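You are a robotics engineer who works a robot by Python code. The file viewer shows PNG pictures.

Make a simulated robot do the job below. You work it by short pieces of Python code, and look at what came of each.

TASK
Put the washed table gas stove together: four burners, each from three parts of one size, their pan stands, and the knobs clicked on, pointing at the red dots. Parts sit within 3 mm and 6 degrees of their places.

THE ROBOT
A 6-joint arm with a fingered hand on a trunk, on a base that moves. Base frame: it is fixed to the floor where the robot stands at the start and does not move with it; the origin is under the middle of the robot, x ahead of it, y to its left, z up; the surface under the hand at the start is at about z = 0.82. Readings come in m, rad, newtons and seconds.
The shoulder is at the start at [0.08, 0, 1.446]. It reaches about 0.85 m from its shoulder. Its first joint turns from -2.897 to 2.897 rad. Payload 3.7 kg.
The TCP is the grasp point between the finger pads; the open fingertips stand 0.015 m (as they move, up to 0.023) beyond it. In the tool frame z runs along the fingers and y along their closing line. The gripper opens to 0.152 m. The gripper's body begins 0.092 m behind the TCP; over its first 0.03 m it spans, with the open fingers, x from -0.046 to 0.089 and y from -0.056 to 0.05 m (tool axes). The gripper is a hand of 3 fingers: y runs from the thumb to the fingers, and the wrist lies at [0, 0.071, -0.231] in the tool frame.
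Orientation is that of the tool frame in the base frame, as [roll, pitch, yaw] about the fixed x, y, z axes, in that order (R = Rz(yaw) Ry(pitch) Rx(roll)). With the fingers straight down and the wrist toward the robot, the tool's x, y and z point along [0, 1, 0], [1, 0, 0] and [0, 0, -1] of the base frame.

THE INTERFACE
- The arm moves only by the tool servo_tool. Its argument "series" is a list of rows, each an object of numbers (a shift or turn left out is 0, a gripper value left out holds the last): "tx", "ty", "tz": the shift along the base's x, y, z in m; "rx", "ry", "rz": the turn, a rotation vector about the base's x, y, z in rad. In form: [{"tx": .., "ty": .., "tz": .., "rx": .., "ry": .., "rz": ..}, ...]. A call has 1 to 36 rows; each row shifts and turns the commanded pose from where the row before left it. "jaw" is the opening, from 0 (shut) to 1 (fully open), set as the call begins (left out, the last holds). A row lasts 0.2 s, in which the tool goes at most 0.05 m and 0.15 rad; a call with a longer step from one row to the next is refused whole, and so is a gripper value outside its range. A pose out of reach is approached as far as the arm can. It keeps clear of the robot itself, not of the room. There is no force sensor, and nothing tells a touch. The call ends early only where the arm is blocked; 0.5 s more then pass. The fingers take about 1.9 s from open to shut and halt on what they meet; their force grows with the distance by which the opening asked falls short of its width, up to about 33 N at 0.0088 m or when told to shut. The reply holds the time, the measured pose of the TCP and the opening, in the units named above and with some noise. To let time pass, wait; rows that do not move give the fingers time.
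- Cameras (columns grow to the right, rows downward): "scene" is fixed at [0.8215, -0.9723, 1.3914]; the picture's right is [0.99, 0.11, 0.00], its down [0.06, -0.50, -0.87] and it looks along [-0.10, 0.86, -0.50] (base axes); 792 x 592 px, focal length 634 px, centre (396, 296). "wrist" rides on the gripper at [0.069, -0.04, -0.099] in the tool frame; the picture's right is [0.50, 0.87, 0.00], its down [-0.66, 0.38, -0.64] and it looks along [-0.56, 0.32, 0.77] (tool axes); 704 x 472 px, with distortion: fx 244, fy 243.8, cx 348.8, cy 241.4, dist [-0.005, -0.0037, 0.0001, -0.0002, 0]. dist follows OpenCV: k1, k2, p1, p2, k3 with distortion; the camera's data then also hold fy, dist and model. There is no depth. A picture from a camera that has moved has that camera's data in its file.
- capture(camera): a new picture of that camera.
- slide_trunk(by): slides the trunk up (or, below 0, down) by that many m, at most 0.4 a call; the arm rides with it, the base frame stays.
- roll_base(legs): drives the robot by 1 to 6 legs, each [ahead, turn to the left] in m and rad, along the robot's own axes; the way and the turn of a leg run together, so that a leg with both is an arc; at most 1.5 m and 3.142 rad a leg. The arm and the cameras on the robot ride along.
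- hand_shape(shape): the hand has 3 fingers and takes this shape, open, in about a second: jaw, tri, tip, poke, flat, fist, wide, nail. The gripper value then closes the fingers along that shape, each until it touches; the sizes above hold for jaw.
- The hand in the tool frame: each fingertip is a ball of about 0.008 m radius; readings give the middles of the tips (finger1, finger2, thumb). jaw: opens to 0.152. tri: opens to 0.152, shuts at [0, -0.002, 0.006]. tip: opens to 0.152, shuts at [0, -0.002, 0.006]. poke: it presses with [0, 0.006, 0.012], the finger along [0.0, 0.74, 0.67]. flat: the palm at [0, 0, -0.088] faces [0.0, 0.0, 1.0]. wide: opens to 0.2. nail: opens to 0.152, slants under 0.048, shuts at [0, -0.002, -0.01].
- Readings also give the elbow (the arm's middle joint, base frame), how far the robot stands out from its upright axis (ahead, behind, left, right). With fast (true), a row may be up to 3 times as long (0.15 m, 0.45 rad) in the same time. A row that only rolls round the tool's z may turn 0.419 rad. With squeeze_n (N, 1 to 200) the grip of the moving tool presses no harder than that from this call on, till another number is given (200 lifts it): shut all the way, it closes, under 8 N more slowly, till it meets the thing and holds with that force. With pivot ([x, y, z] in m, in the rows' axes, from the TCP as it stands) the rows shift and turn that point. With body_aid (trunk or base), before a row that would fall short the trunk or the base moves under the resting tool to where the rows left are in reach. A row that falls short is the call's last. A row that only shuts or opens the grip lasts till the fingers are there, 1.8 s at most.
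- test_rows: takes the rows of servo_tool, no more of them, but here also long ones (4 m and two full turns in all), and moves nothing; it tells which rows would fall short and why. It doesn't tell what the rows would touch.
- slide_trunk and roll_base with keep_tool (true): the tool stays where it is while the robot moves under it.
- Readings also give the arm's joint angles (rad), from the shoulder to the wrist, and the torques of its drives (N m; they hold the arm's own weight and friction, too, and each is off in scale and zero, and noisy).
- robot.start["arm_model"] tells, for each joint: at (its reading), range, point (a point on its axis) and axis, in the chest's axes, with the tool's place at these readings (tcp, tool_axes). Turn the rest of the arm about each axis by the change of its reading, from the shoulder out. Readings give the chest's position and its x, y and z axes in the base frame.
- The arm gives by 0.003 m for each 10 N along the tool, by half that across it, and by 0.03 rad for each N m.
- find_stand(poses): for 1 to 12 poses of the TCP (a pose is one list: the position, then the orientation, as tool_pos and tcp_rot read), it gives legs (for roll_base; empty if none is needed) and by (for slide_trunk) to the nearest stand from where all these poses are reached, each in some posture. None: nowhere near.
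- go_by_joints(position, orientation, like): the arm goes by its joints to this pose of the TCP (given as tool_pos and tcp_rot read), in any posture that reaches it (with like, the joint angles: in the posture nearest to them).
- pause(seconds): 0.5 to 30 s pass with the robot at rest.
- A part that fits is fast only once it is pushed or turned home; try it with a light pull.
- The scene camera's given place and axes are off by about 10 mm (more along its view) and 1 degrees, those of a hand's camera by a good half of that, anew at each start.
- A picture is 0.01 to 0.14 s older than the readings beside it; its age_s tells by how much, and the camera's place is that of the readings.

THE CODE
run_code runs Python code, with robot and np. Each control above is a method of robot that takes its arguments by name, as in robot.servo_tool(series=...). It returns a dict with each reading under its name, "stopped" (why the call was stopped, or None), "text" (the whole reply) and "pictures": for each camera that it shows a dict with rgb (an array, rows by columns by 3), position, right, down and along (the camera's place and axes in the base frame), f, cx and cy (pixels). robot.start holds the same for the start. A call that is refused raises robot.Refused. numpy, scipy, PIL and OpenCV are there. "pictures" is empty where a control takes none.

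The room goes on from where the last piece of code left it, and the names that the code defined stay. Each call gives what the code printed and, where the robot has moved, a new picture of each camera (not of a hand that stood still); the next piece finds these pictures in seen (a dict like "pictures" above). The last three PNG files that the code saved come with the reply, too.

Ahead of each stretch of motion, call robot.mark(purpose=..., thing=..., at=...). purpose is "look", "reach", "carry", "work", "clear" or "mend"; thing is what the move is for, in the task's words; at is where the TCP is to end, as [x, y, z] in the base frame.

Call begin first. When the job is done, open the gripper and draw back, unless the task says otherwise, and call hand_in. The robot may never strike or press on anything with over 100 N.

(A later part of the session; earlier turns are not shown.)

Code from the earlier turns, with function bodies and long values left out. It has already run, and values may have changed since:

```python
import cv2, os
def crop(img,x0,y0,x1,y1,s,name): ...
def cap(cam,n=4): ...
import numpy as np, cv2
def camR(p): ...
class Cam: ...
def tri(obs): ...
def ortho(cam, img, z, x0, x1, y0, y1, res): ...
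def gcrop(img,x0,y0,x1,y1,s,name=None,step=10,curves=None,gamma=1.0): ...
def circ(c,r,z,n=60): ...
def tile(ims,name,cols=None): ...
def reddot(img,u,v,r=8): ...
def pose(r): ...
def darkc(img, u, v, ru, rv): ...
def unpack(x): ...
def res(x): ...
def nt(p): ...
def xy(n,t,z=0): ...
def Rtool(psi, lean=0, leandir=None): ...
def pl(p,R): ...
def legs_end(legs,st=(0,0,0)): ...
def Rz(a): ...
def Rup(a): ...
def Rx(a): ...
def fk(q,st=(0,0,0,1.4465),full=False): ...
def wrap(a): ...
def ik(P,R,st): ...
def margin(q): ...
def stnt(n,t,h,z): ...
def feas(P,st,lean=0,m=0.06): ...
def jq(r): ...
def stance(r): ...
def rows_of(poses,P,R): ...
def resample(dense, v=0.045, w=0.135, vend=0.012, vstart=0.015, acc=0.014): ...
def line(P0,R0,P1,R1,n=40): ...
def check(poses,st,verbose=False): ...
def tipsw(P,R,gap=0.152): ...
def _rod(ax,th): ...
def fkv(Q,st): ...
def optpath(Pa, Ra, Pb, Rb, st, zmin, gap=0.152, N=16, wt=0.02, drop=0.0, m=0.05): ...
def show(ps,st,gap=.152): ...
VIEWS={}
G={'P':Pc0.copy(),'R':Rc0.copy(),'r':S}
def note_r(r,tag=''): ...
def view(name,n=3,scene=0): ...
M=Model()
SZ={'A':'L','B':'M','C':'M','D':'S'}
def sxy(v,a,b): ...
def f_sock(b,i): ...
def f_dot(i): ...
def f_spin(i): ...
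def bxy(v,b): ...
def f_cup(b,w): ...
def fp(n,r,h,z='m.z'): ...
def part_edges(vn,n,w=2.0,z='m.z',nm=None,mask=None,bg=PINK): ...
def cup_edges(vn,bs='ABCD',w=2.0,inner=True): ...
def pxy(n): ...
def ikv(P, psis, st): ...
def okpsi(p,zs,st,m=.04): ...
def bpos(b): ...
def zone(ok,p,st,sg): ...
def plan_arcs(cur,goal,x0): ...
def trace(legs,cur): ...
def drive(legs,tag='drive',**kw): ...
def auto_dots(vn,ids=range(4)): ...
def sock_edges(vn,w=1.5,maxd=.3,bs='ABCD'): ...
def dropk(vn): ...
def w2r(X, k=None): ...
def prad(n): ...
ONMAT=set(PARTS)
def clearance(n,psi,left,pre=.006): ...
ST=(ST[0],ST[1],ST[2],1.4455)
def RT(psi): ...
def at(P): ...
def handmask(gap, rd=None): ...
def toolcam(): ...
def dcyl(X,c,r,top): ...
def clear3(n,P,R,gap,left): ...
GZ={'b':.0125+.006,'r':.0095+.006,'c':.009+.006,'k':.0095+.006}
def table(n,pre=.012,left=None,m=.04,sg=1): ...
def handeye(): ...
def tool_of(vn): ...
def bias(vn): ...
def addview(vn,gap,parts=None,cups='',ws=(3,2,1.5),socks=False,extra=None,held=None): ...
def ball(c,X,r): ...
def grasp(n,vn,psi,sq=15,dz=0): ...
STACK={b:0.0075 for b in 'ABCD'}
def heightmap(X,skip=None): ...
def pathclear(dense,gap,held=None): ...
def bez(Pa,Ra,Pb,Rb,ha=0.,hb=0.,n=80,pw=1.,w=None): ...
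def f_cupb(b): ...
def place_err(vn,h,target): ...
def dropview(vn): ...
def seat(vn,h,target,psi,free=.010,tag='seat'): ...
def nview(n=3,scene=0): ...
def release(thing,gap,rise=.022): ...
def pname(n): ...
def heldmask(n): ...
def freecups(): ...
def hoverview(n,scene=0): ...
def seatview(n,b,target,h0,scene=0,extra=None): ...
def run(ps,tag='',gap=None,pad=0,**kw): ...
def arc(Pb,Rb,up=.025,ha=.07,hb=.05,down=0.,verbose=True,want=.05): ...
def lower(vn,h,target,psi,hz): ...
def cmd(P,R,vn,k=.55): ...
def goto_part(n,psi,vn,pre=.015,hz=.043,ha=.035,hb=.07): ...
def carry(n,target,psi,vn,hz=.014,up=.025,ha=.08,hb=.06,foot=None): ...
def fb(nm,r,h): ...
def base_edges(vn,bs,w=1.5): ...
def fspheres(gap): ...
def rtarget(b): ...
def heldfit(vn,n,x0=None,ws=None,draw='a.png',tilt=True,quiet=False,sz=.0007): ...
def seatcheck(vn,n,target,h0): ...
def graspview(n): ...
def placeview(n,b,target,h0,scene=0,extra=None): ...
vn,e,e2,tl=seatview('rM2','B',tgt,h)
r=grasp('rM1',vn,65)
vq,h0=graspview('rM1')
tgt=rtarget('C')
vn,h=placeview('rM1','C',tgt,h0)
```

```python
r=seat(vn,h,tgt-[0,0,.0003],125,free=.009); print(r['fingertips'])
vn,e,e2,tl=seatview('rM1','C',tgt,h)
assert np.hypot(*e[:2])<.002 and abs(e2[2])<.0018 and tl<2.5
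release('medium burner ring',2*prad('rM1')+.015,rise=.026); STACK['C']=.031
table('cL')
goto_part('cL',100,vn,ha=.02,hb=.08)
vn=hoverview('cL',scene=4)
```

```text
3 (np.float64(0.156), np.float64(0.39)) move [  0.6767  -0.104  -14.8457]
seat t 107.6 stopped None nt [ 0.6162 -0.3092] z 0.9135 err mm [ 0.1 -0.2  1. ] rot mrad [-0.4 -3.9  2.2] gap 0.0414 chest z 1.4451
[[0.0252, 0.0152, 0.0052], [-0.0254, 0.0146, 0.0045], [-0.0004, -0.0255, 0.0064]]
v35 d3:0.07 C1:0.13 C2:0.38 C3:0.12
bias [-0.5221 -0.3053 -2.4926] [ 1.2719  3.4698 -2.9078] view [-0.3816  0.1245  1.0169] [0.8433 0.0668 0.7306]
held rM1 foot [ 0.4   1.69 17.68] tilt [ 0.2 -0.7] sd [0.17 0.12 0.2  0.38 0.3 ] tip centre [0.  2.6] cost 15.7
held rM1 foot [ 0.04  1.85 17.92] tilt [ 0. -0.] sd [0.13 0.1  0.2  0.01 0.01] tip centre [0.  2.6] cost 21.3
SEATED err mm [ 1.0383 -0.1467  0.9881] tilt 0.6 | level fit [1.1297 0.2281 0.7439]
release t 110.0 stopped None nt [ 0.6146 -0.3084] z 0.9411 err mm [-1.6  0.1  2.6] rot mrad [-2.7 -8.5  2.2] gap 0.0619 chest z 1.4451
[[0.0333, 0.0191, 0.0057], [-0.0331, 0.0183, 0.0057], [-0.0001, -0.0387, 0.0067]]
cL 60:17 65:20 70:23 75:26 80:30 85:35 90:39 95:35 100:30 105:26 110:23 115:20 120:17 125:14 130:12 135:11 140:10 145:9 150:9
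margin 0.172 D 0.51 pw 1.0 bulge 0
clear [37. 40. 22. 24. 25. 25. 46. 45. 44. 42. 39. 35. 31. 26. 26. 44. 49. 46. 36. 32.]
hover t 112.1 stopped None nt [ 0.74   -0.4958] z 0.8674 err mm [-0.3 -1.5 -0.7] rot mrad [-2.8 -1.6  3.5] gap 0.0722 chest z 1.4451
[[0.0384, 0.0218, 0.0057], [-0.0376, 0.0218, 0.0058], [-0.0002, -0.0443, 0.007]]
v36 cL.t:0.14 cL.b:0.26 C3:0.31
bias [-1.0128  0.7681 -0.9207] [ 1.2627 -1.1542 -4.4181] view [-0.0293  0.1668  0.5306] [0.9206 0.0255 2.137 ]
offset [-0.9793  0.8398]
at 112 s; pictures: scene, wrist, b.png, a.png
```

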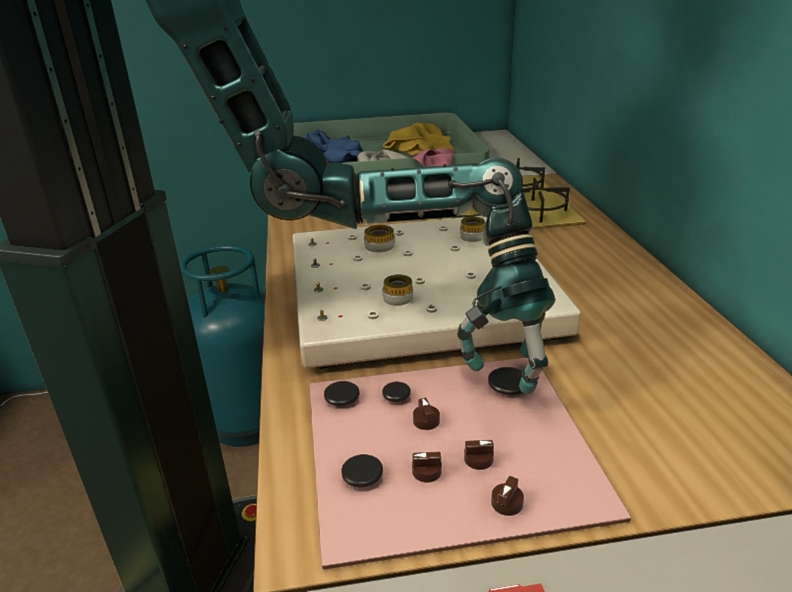

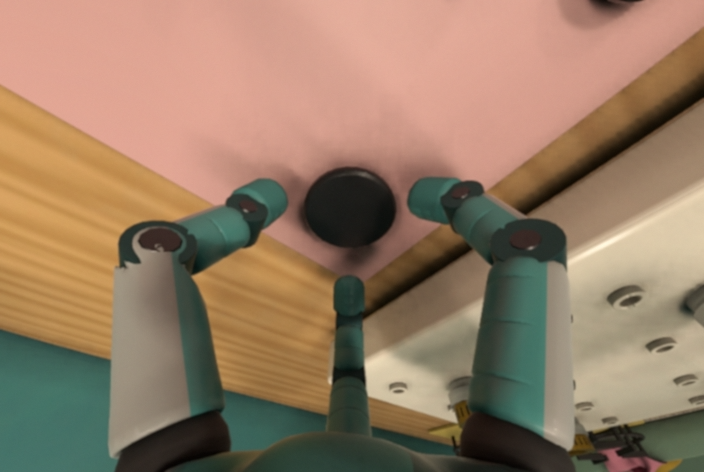

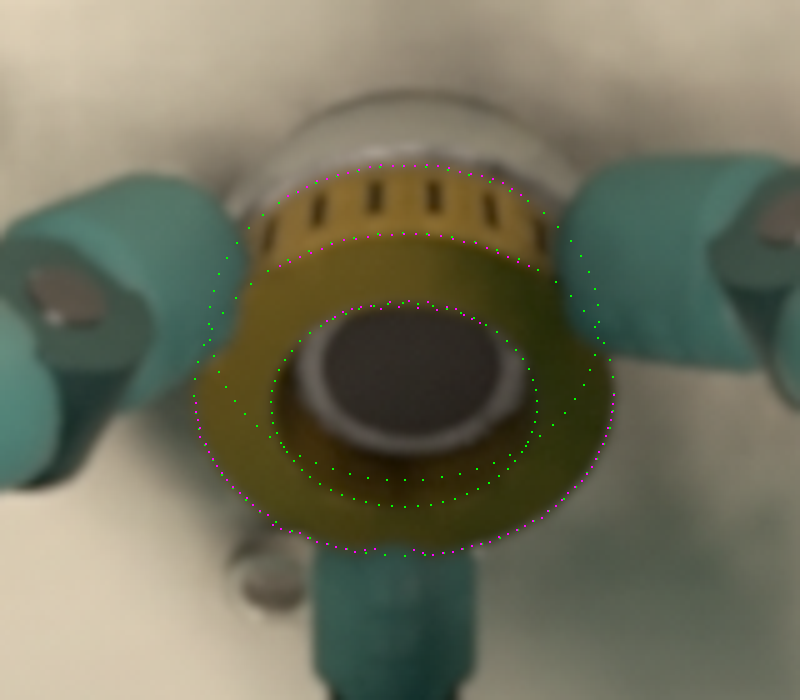

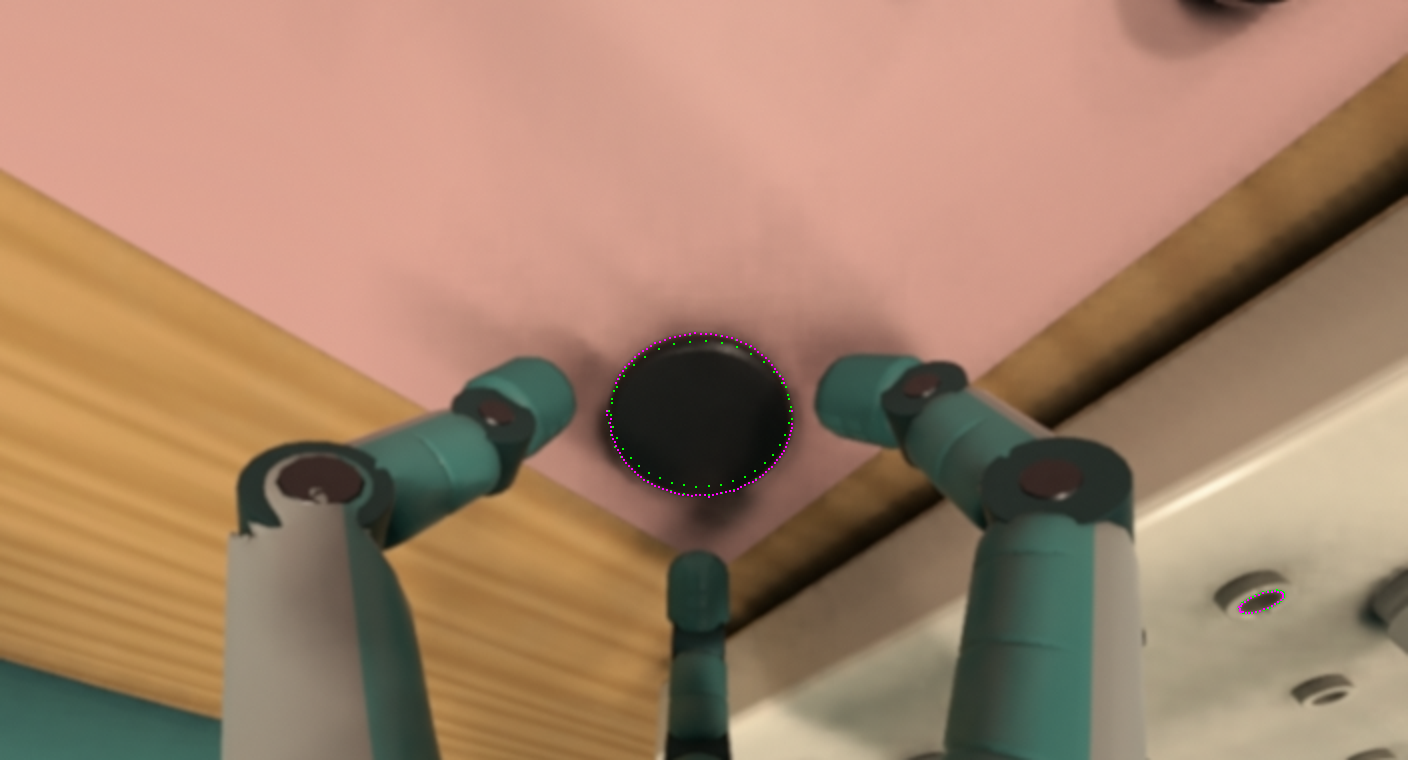

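```python
ONR={}
RE={'A':(.3,-.3),'B':(0,1.5),'C':(1.1,.2),'D':(.5,0)}
for b in 'ABCD':
    nm='r'+SZ[b]+b; X=rtarget(b)[:2]+np.array(RE[b])*1e-3; M.add(nm+'.x',X[0],.0007); M.add(nm+'.y',X[1],.0007); M.add(nm+'.z',.0003,.001); ONR[b]=nm
def fr(nm,r,top): return lambda v:(v[nm+'.x'],v[nm+'.y'],v[r],v['s.z']+v['b.top']+v[nm+'.z']+top*v['r.h'])
def ring_edges(vn,bs,w=1.5):
    for b in bs:
        nm=ONR[b]; M.edge(vn,nm+'.t',fr(nm,'r.o'+nm[1],1),'far',col=(1,1,1),w=w); M.edge(vn,nm+'.b',fr(nm,'r.o'+nm[1],0),'near',col=(0,0,1),w=w,lim=1.,sd=.5)
M.addcam('s36',VIEWS[vn]['scene'],'scene')
for w in (2,1.5):
    for q,bs in (('v30','A'),('v31','A'),('v34','AB'),('v35','ABD'),('s36','AC')): ring_edges(q,bs,w)
    M.solve(3)
for b in 'ABCD': print(b,((pxy(ONR[b])-bpos(b))*1e3).round(1),round(M.v[ONR[b]+'.z']*1e3,1),M.sd[ONR[b]+'.x']*1e3,M.sd[ONR[b]+'.z']*1e3)
GZ.update(c=.0183)
r=grasp('cL',vn,100)
vq,h0=graspview('cL')
s=cap('scene',3); gcrop(s['f32'],455,340,560,415,11,'b.png',gamma=.75)
```

```text
A [ 1.1 -0.5  0. ] 0.4 0.2899895449929354 0.19774979249391147
B [0.4 1.4 0. ] 0.3 0.43005487956867117 0.3541516987647668
C [1.7 0.1 0. ] 0.1 0.38250884044167555 0.4315144579889594
D [ 0.7 -0.2  0. ] 0.3 0.7 1.0
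3 (np.float64(0.537), np.float64(0.529))
down t 113.1 stopped None nt [ 0.7411 -0.494 ] z 0.8441 err mm [0.9 0.  0.5] rot mrad [-0.4 -3.7  7.6] gap 0.0722 chest z 1.4451
shut t 114.4 stopped None nt [ 0.7396 -0.494 ] z 0.8429 err mm [-0.6 -0.5 -0.7] rot mrad [-1.8 -1.  -4.4] gap 0.0538 chest z 1.4451
[[0.0309, 0.0176, 0.0068], [-0.0301, 0.0167, 0.0063], [0.0004, -0.0345, 0.0061]]
v37 C3:0.36
bias [-1.0779 -0.0888 -0.7981] [-1.7873 -1.0224  2.352 ] view [ 0.2761 -0.0503 -0.1145] [ 0.0006 -0.0788 -0.3808]
foot by height [ 0.6481  0.3323 18.0291]
held cL foot [ 1.32  0.7  18.11] tilt [-0.  0.] sd [0.11 0.1  0.15 0.01 0.01] tip centre [0.6 0.3] cost 8.5
at 114 s; pictures: scene, wrist, c.png, b.png
```

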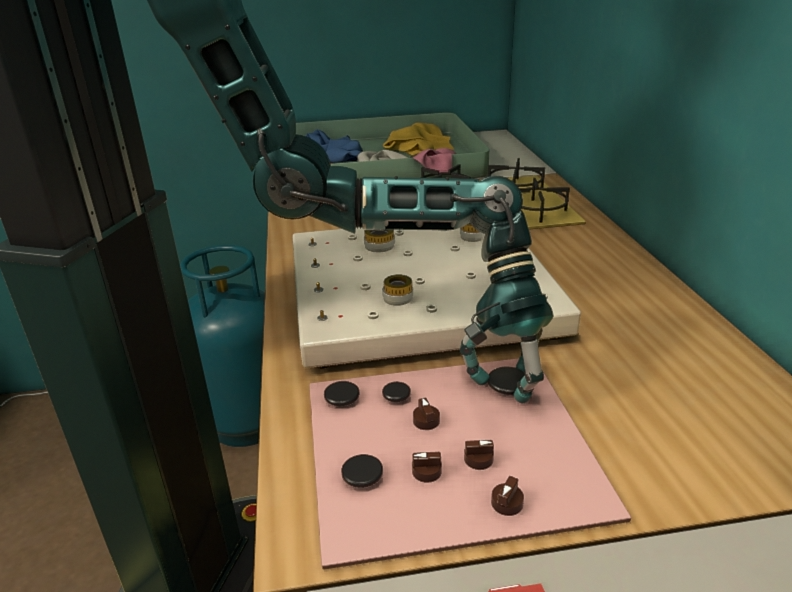

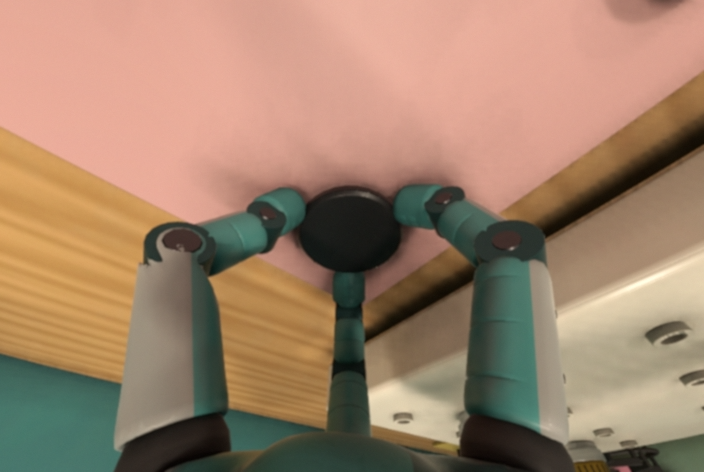

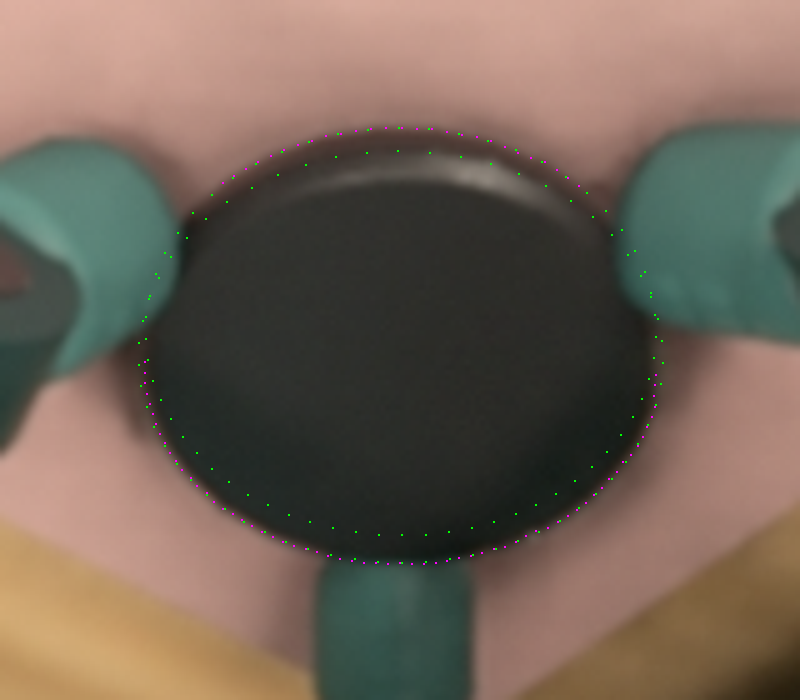

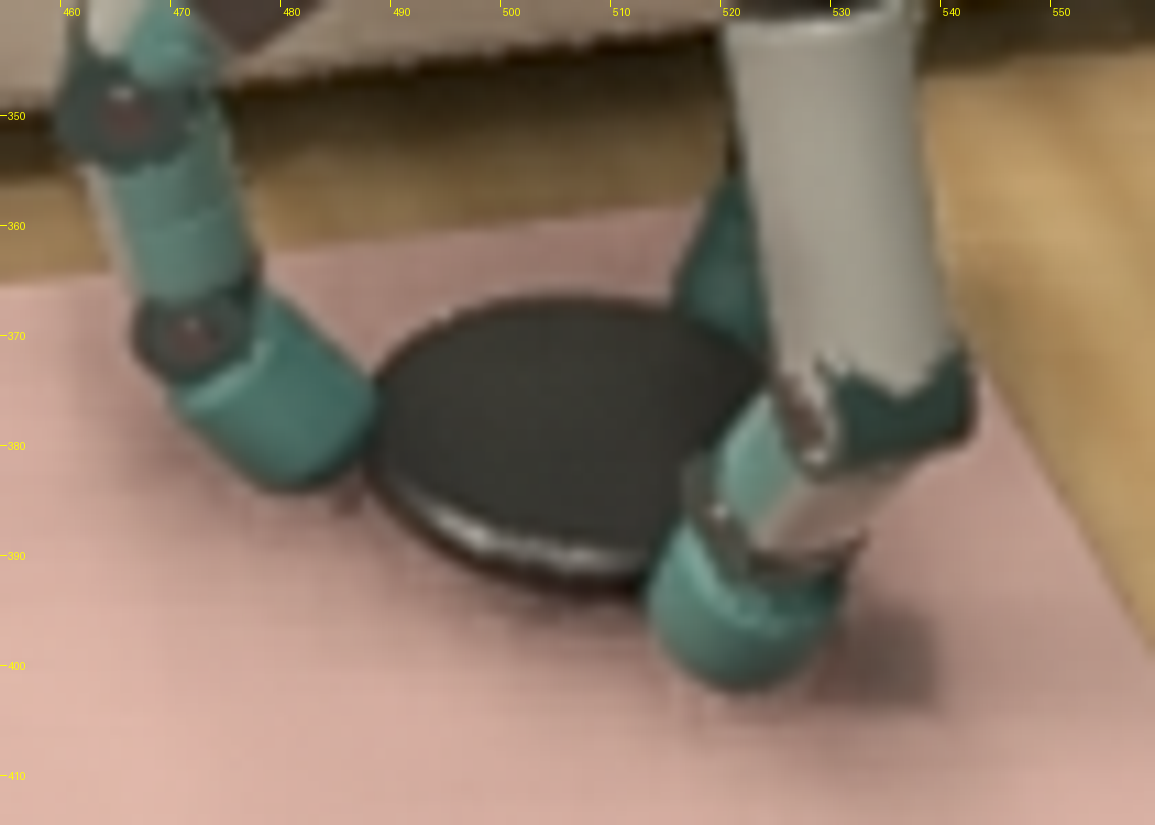

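```python
def ctarget(b): return bpos(b)+.75*(pxy(ONR[b])-bpos(b))+[0,0,M.v['s.z']+M.v['b.top']+.0003+M.v['r.h']-.005]
tgt=ctarget('A')
robot.mark(purpose='carry',thing='large burner cap',at=at(tgt+[0,0,.018]))
P_=G['P'].copy(); r=run([(P_+[0,0,z],G['R'].copy()) for z in (.004,.012,.02)],'lift'); print(r['fingertips'])
vl=nview(2); h1=heldfit(vl,'cL',h0[0],draw='c.png',sz=.002); h1=heldfit(vl,'cL',h0[0],draw=None,sz=.002,tilt=False)
s=cap('scene',3); gcrop(s['f32'],455,330,560,405,11,'b.png',gamma=.75)
```

```text
lift t 115.4 stopped None nt [ 0.7394 -0.4944] z 0.8623 err mm [-0.6 -0.9 -1.3] rot mrad [-1.3 -4.1 -2.4] gap 0.0539 chest z 1.4451
[[0.0309, 0.0176, 0.0068], [-0.0301, 0.0167, 0.0063], [0.0004, -0.0345, 0.0061]]
held cL foot [ 1.4   0.64 18.  ] tilt [ 0.1 -0. ] sd [0.26 0.17 0.35 0.4  0.41] tip centre [0.6 0.3] cost 2.8
held cL foot [ 1.37  0.67 18.03] tilt [ 0. -0.] sd [0.12 0.1  0.2  0.01 0.01] tip centre [0.6 0.3] cost 2.9
at 115 s; pictures: scene, wrist, c.png, b.png
```

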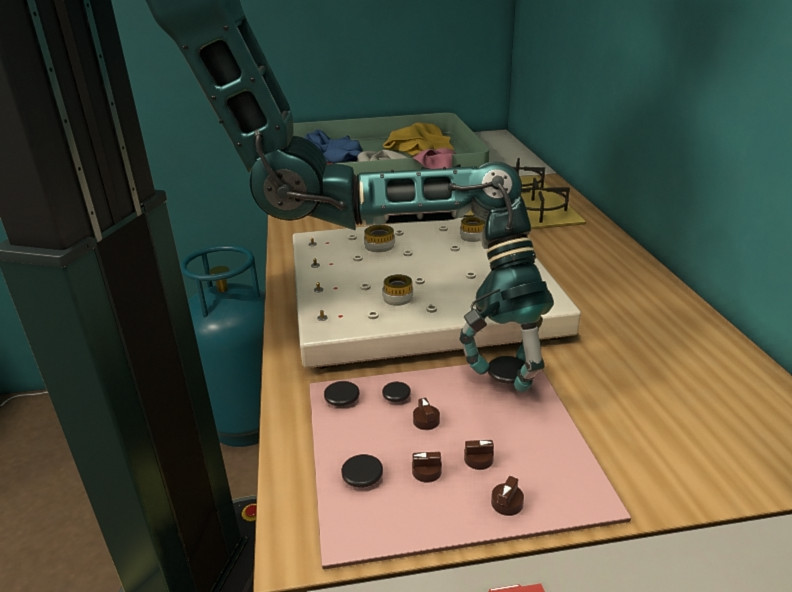

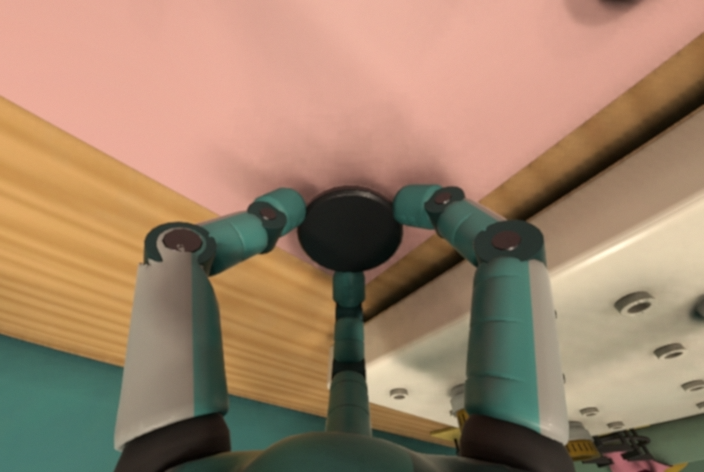

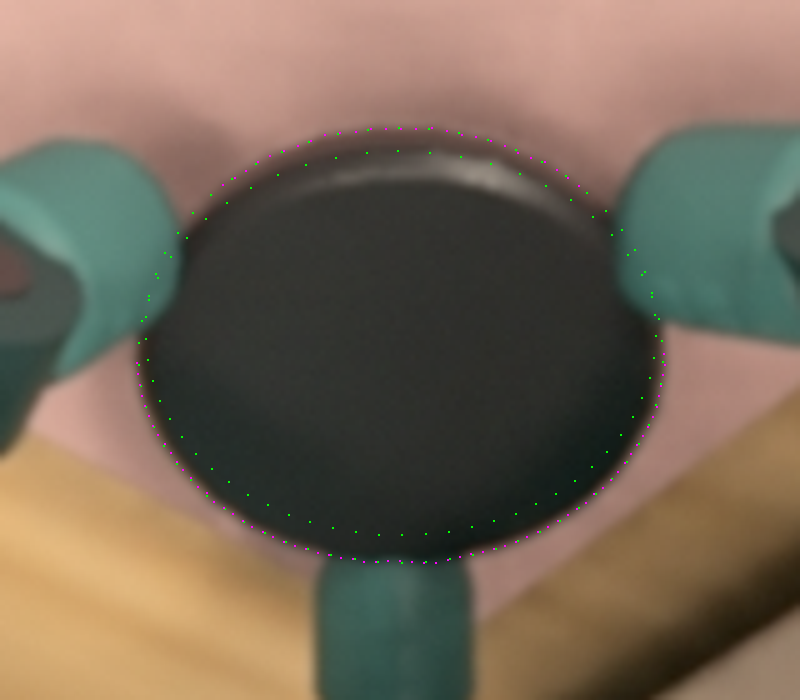

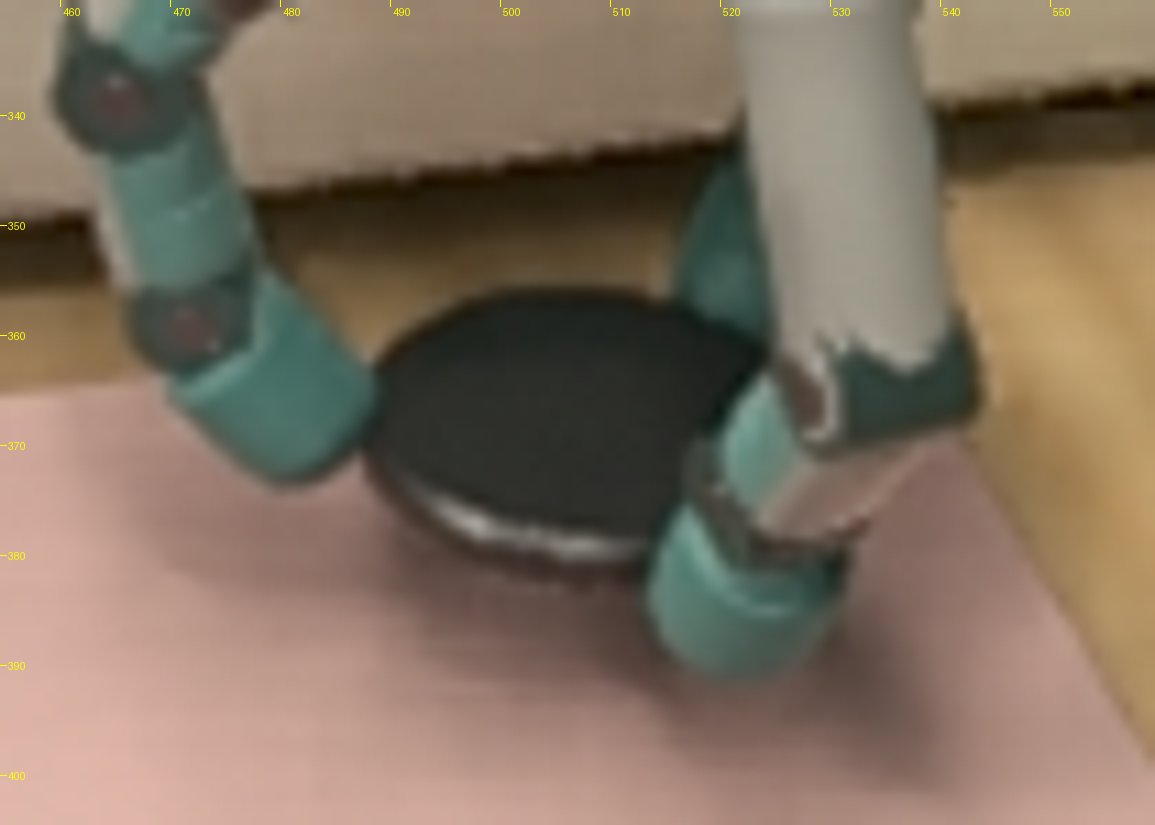

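```python
carry('cL',tgt,162,vq,up=.012,ha=.10,hb=.05,hz=.013,foot=h0[0][2])
vn,h=placeview('cL','A',tgt,h0)
```

```text
margin 0.246 D 0.515 pw 1.0 bulge 0
clear [19. 24. 30. 42. 56. 68. 36. 31. 39. 46. 52. 53. 34. 36. 63. 63. 61. 33. 30. 26. 20. 14.  7.]
carry t 118.4 stopped None nt [ 0.6129 -0.1051] z 0.9374 err mm [-2.8  1.7  2.7] rot mrad [ 1.6 -6.3 -0.5] gap 0.0538 chest z 1.4451
[[0.0309, 0.0176, 0.0068], [-0.0301, 0.0167, 0.0063], [0.0004, -0.0345, 0.0061]]
v39 d1:0.04 A2:0.12 A3:0.24 B2:0.12
bias [ 2.2017 -1.9761 -3.856 ] [-1.1788  6.2342 -0.9432] view [0.1934 0.3191 0.5858] [ 0.4445  0.0228 -0.0782]
held cL foot [ 1.18  0.71 18.05] tilt [ 0.3 -0.4] sd [0.2  0.14 0.24 0.46 0.38] tip centre [0.6 0.3] cost 6.4
held cL foot [ 0.96  0.83 18.24] tilt [ 0. -0.] sd [0.11 0.1  0.16 0.01 0.01] tip centre [0.6 0.3] cost 9.2
err mm [-2.5171  1.5965 15.6334]
at 118 s; pictures: scene, wrist, b.png, a.png
```

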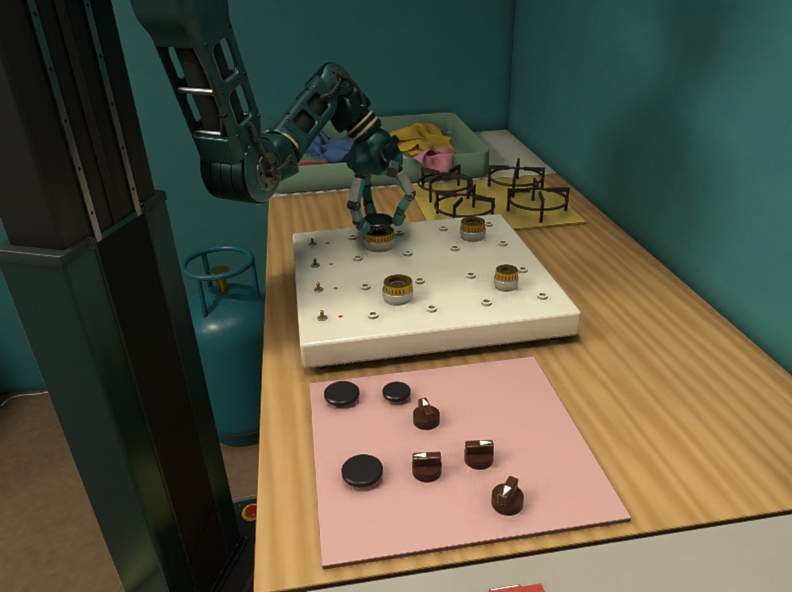

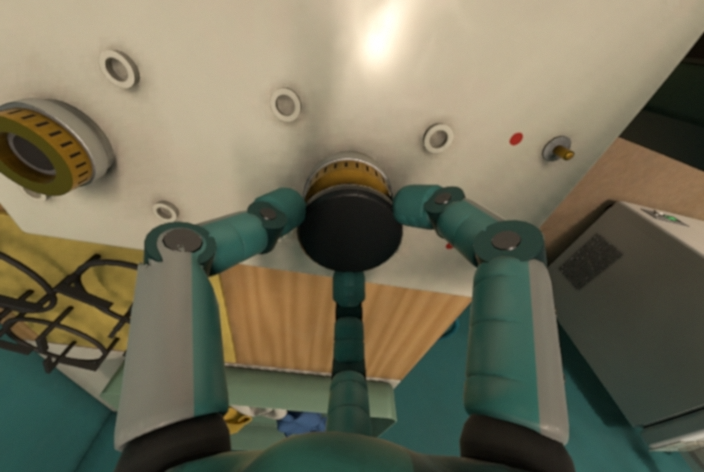

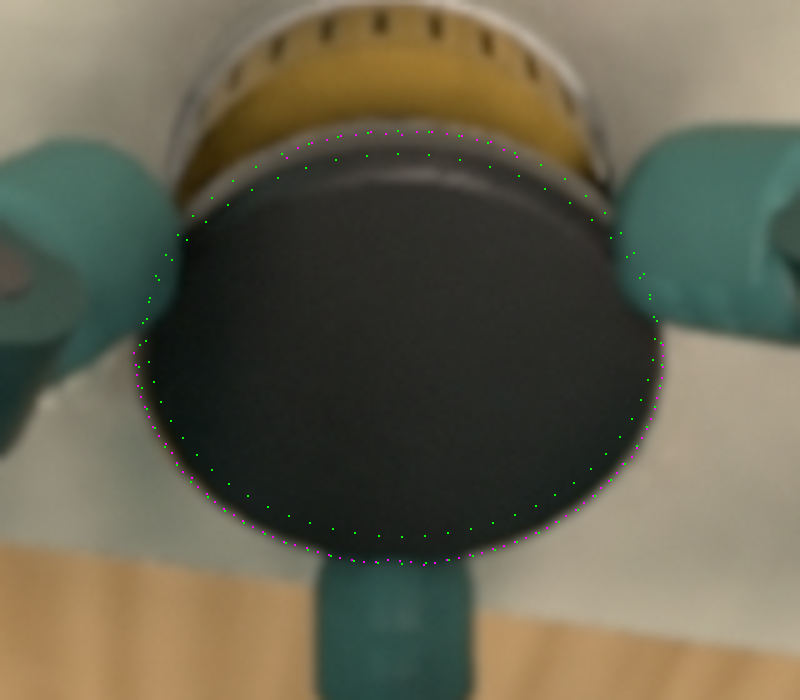

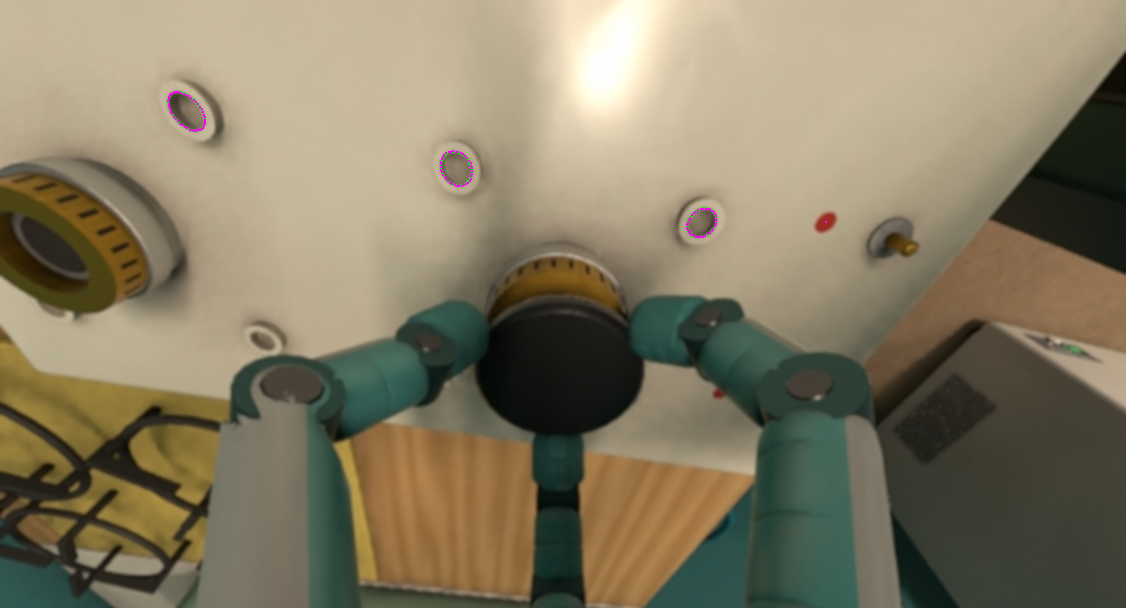

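```python
cmd.__defaults__=(.3,)
def ctarget(b): return bpos(b)+.75*(pxy(ONR[b])-bpos(b))+[0,0,M.v['s.z']+M.v['b.top']+.0003+M.v['r.h']-.0045]
tgt=ctarget('A')
lower(vn,h0,tgt,162,.007)
vn,e,e2,tl=seatview('cL','A',tgt,h0)
assert np.hypot(*e2[:2])<.0025
r=seat(vn,h0,tgt-[0,0,.0004],162,free=.005); print(r['fingertips'],r['joint torques'])
vn,e,e2,tl=seatview('cL','A',tgt,h0,scene=3)
gcrop(VIEWS[vn]['scene']['f32'],345,205,415,260,14,'c.png',gamma=.8)
```

```text
move [ 1.131  -0.2109 -6.7476]
lower t 119.3 stopped None nt [ 0.6149 -0.1066] z 0.9283 err mm [-1.5  1.   0.3] rot mrad [ 2.9 -8.7 -1.5] gap 0.0539 chest z 1.4451
v40 d1:0.05 A2:0.12 A3:0.13 B2:0.12
bias [ 1.465  -1.0264 -1.2914] [-3.0524  8.8259  0.917 ] view [0.1205 0.409  0.0383] [ 0.1241  0.8918 -0.0706]
held cL foot [ 1.03  0.96 18.31] tilt [1.3 0.4] sd [0.22 0.16 0.28 0.51 0.41] tip centre [ 1.3 -0.1] cost 13.5
held cL foot [ 1.04  0.8  18.25] tilt [ 0. -0.] sd [0.12 0.11 0.18 0.01 0.01] tip centre [ 1.3 -0.1] cost 8.0
SEATED err mm [-0.7634  0.391   5.7541] tilt 1.8 | level fit [-0.6048  0.3782  5.8131]
2 (np.float64(0.387), np.float64(0.449)) move [-0.1276  0.2713 -6.6604]
seat t 120.2 stopped None nt [ 0.6156 -0.1073] z 0.9219 err mm [-0.6  0.2  0.6] rot mrad [ 0.2 -8.8 -2. ] gap 0.0539 chest z 1.4451
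[[0.0309, 0.0176, 0.0068], [-0.0288, 0.0166, 0.006], [0.0004, -0.0345, 0.0061]] [0.18, 7.29, -0.03, 6.31, -0.68, 0.15, -0.07]
v41 d1:0.06 A0:0.13 A1:0.13 A2:0.12 A3:0.13 B2:0.13
bias [ 0.1405  0.0322 -1.8732] [ 0.9164  4.0023 -0.0095] view [-0.2722 -0.0858  0.1942] [ 0.5541  0.6552 -0.1742]
held cL foot [ 1.26  0.67 18.13] tilt [-0.3 -0.2] sd [0.19 0.14 0.23 0.42 0.37] tip centre [ 1.3 -0.1] cost 8.2
held cL foot [ 1.24  0.69 18.13] tilt [-0. -0.] sd [0.12 0.11 0.17 0.01 0.01] tip centre [ 1.3 -0.1] cost 8.5
SEATED err mm [ 0.6061 -0.7258 -0.1283] tilt 0.3 | level fit [ 0.5886 -0.7104 -0.1302]
at 120 s; pictures: scene, wrist, b.png, c.png
```

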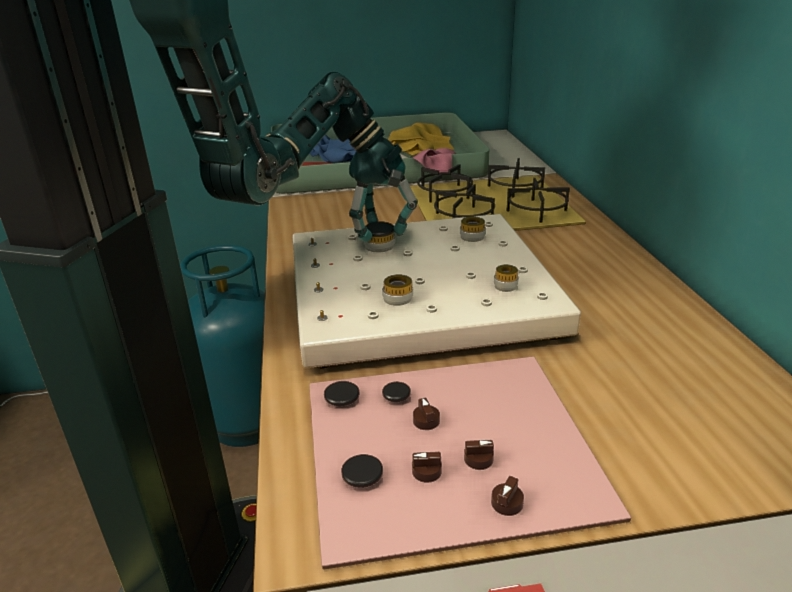

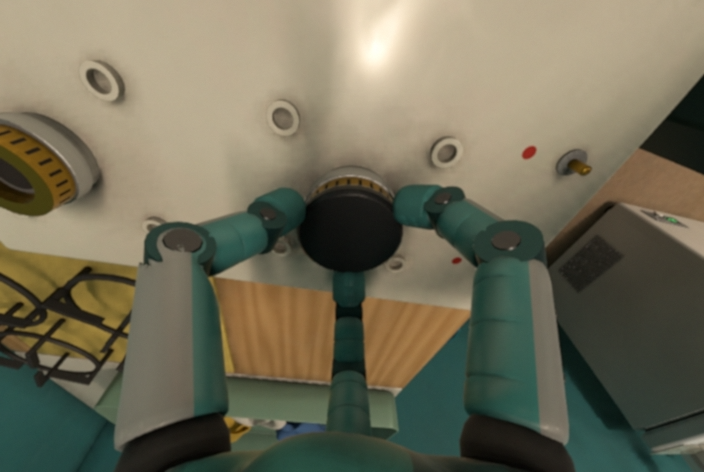

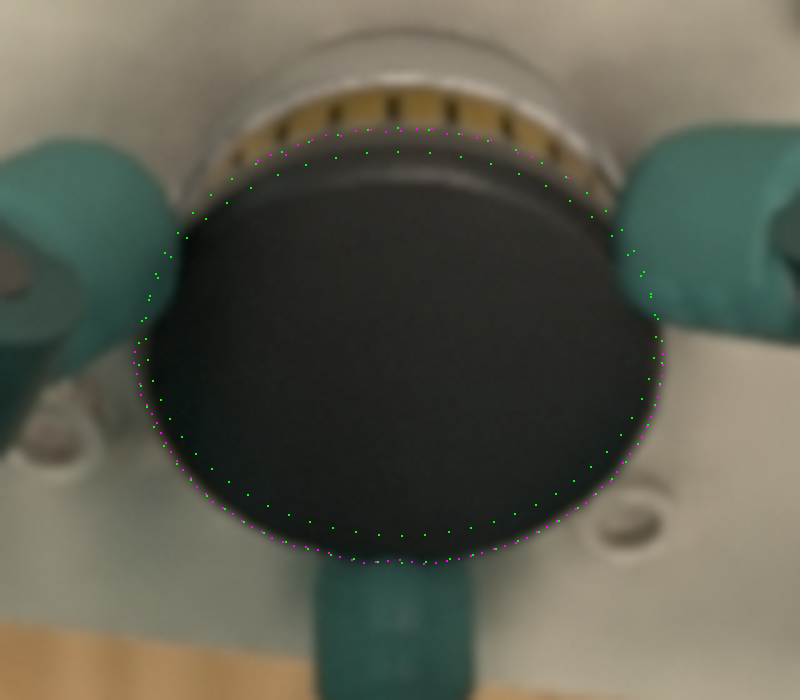

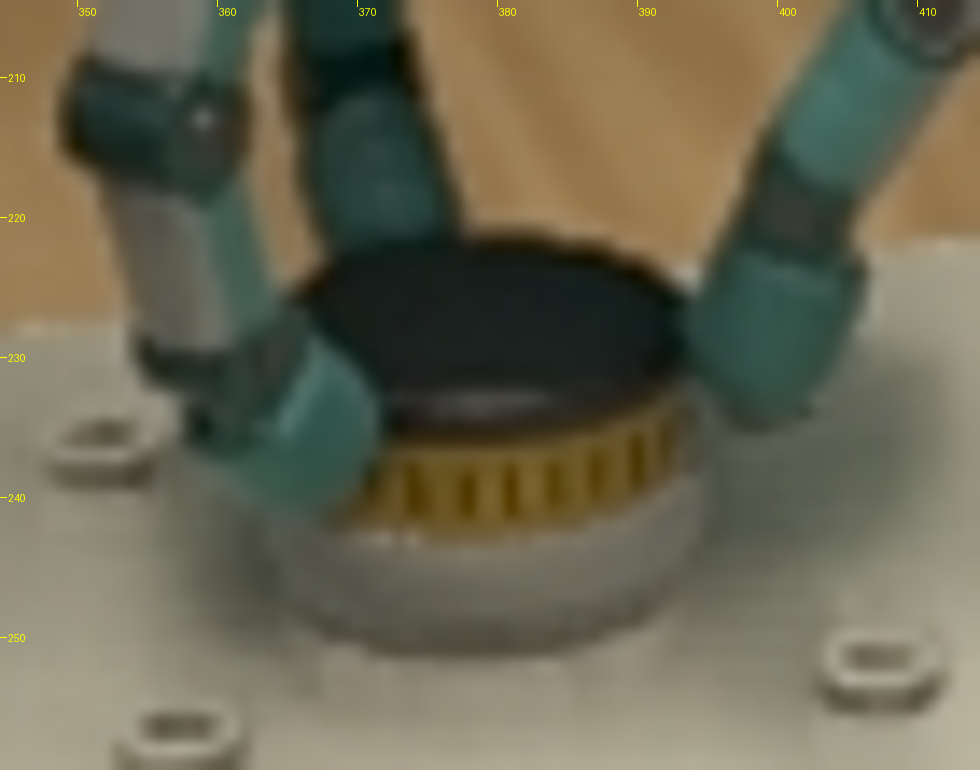

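```python
table('cS'); table('cM2')
release('large burner cap',2*prad('cL')+.014,rise=.024); STACK['A']=.039
goto_part('cS',72,vn,ha=.04,hb=.14)
vn=hoverview('cS')
```

```text
cS 65:15 70:18 75:16 80:13 85:10 90:8 95:5 100:2k1 105:-1k1
cM2 30:8 35:4k2 40:1k2 45:0k2 50:-1k2 55:-1k2 60:-1k2 65:0k2 70:3k2 75:7 80:11 85:16 90:20 95:25 100:28 105:32 110:36
release t 122.7 stopped None nt [ 0.6138 -0.1086] z 0.9447 err mm [-1.9 -1.5 -0.6] rot mrad [ 0.2 -8.8 -0. ] gap 0.0702 chest z 1.4451
[[0.0379, 0.0223, 0.0056], [-0.0382, 0.0216, 0.0066], [0.0, -0.0429, 0.0055]]
margin 0.097 D 0.433 pw 0.77 bulge 0
clear [15. 16. 21. 26. 31. 34. 56. 73. 62. 48. 46. 43. 39. 56. 51. 41. 52. 60. 49. 38.]
hover t 125.8 stopped None nt [ 0.5791 -0.4847] z 0.8655 err mm [-2.7  1.5 -2.1] rot mrad [-11.2   2.2   1.3] gap 0.0536 chest z 1.4451
[[0.0296, 0.0169, 0.0059], [-0.0294, 0.0172, 0.0054], [0.0, -0.0349, 0.0059]]
v42 k2.b:0.13 cM2.t:0.13 cM2.b:0.15 cM1.t:0.25 cM1.b:0.12 cS.t:0.12 cS.b:0.13 k4.b:0.11 C2:0.36
bias [ 0.6913 -1.9248  0.5855] [ 9.2539 -3.5698 -2.2073] view [-0.6494  0.1679  0.4227] [ 1.5226 -1.2562 -0.0938]
offset [ 0.3679 -1.4383]
at 126 s; pictures: scene, wrist, a.png
```

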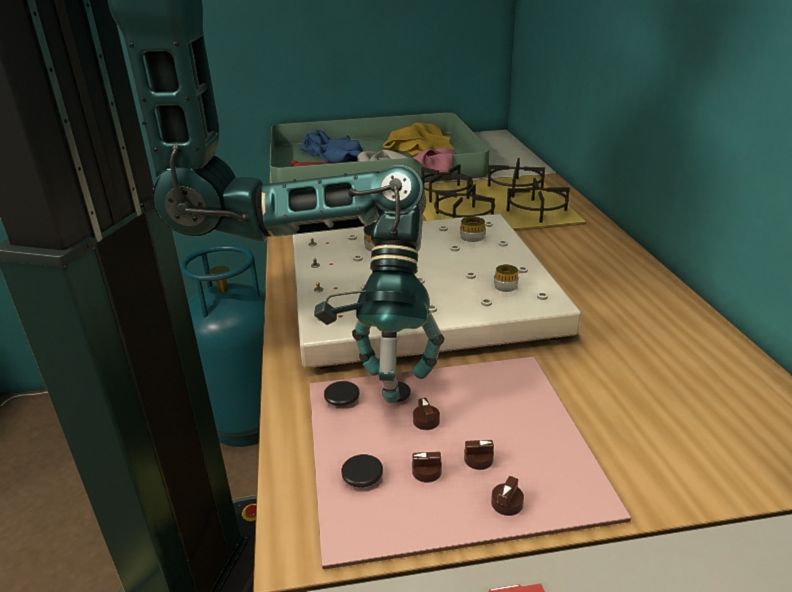

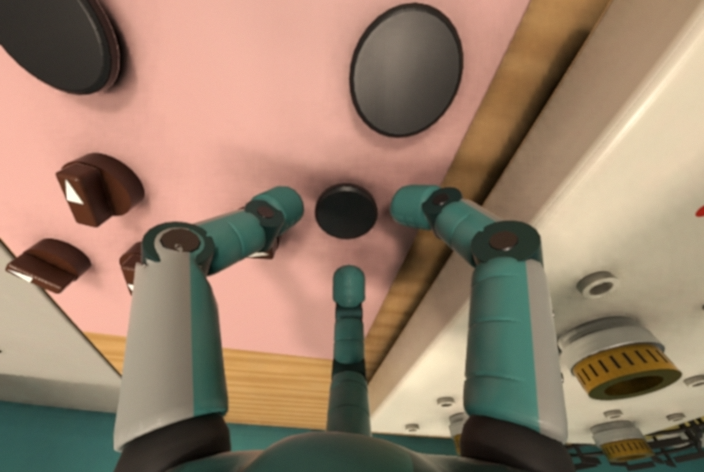

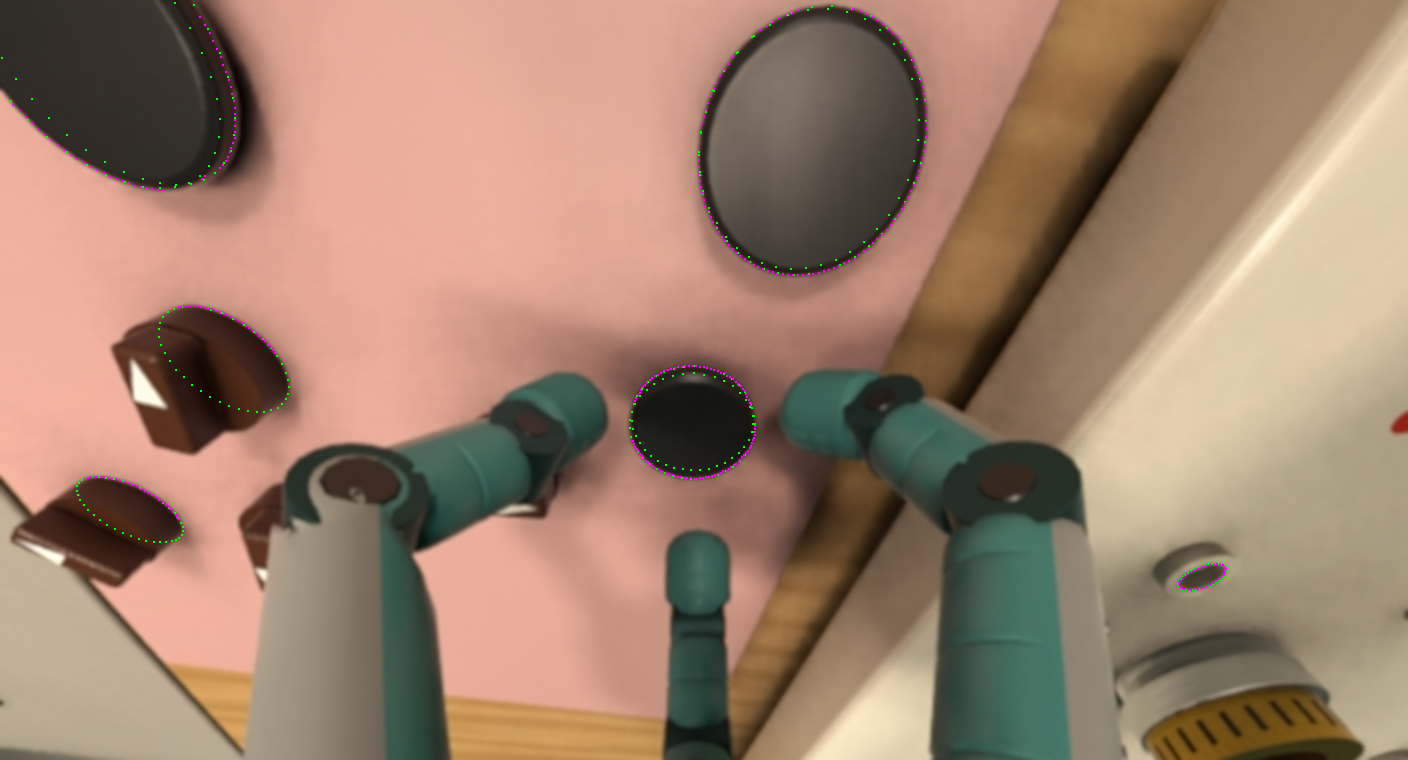

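```python
r=grasp('cS',vn,72,dz=-.0005)
vq,h0=graspview('cS')
s=cap('scene',3); gcrop(s['f32'],350,350,445,425,11,'b.png',gamma=.75)
```

```text
3 (np.float64(0.167), np.float64(0.45))
down t 126.7 stopped None nt [ 0.5799 -0.4855] z 0.8437 err mm [-1.9  1.6  0.4] rot mrad [-4.2  5.3  6.3] gap 0.0536 chest z 1.4452
shut t 128.0 stopped None nt [ 0.5801 -0.4851] z 0.8428 err mm [-1.8  2.  -0.5] rot mrad [-4.2  6.3  3.3] gap 0.0375 chest z 1.445
[[0.0217, 0.0122, 0.0048], [-0.0227, 0.0132, 0.0052], [0.0, -0.0246, 0.0049]]
v43 k2.b:0.25 cM2.t:0.37 cM2.b:0.12 cM1.t:0.22 cM1.b:0.14 k4.b:0.13 C2:0.36
bias [ 1.1798 -1.7505 -0.939 ] [ 2.9035 -5.5419 -3.9839] view [ 0.5241 -0.3755  0.3136] [-0.9539 -1.3061 -0.592 ]
foot by height [-0.7713  0.6528 17.8816]
held cS foot [-0.7  0.6 17.8] tilt [-0.  0.] sd [0.13 0.1  0.17 0.01 0.01] tip centre [-0.8  0.7] cost 2.5
at 128 s; pictures: scene, wrist, c.png, b.png
```

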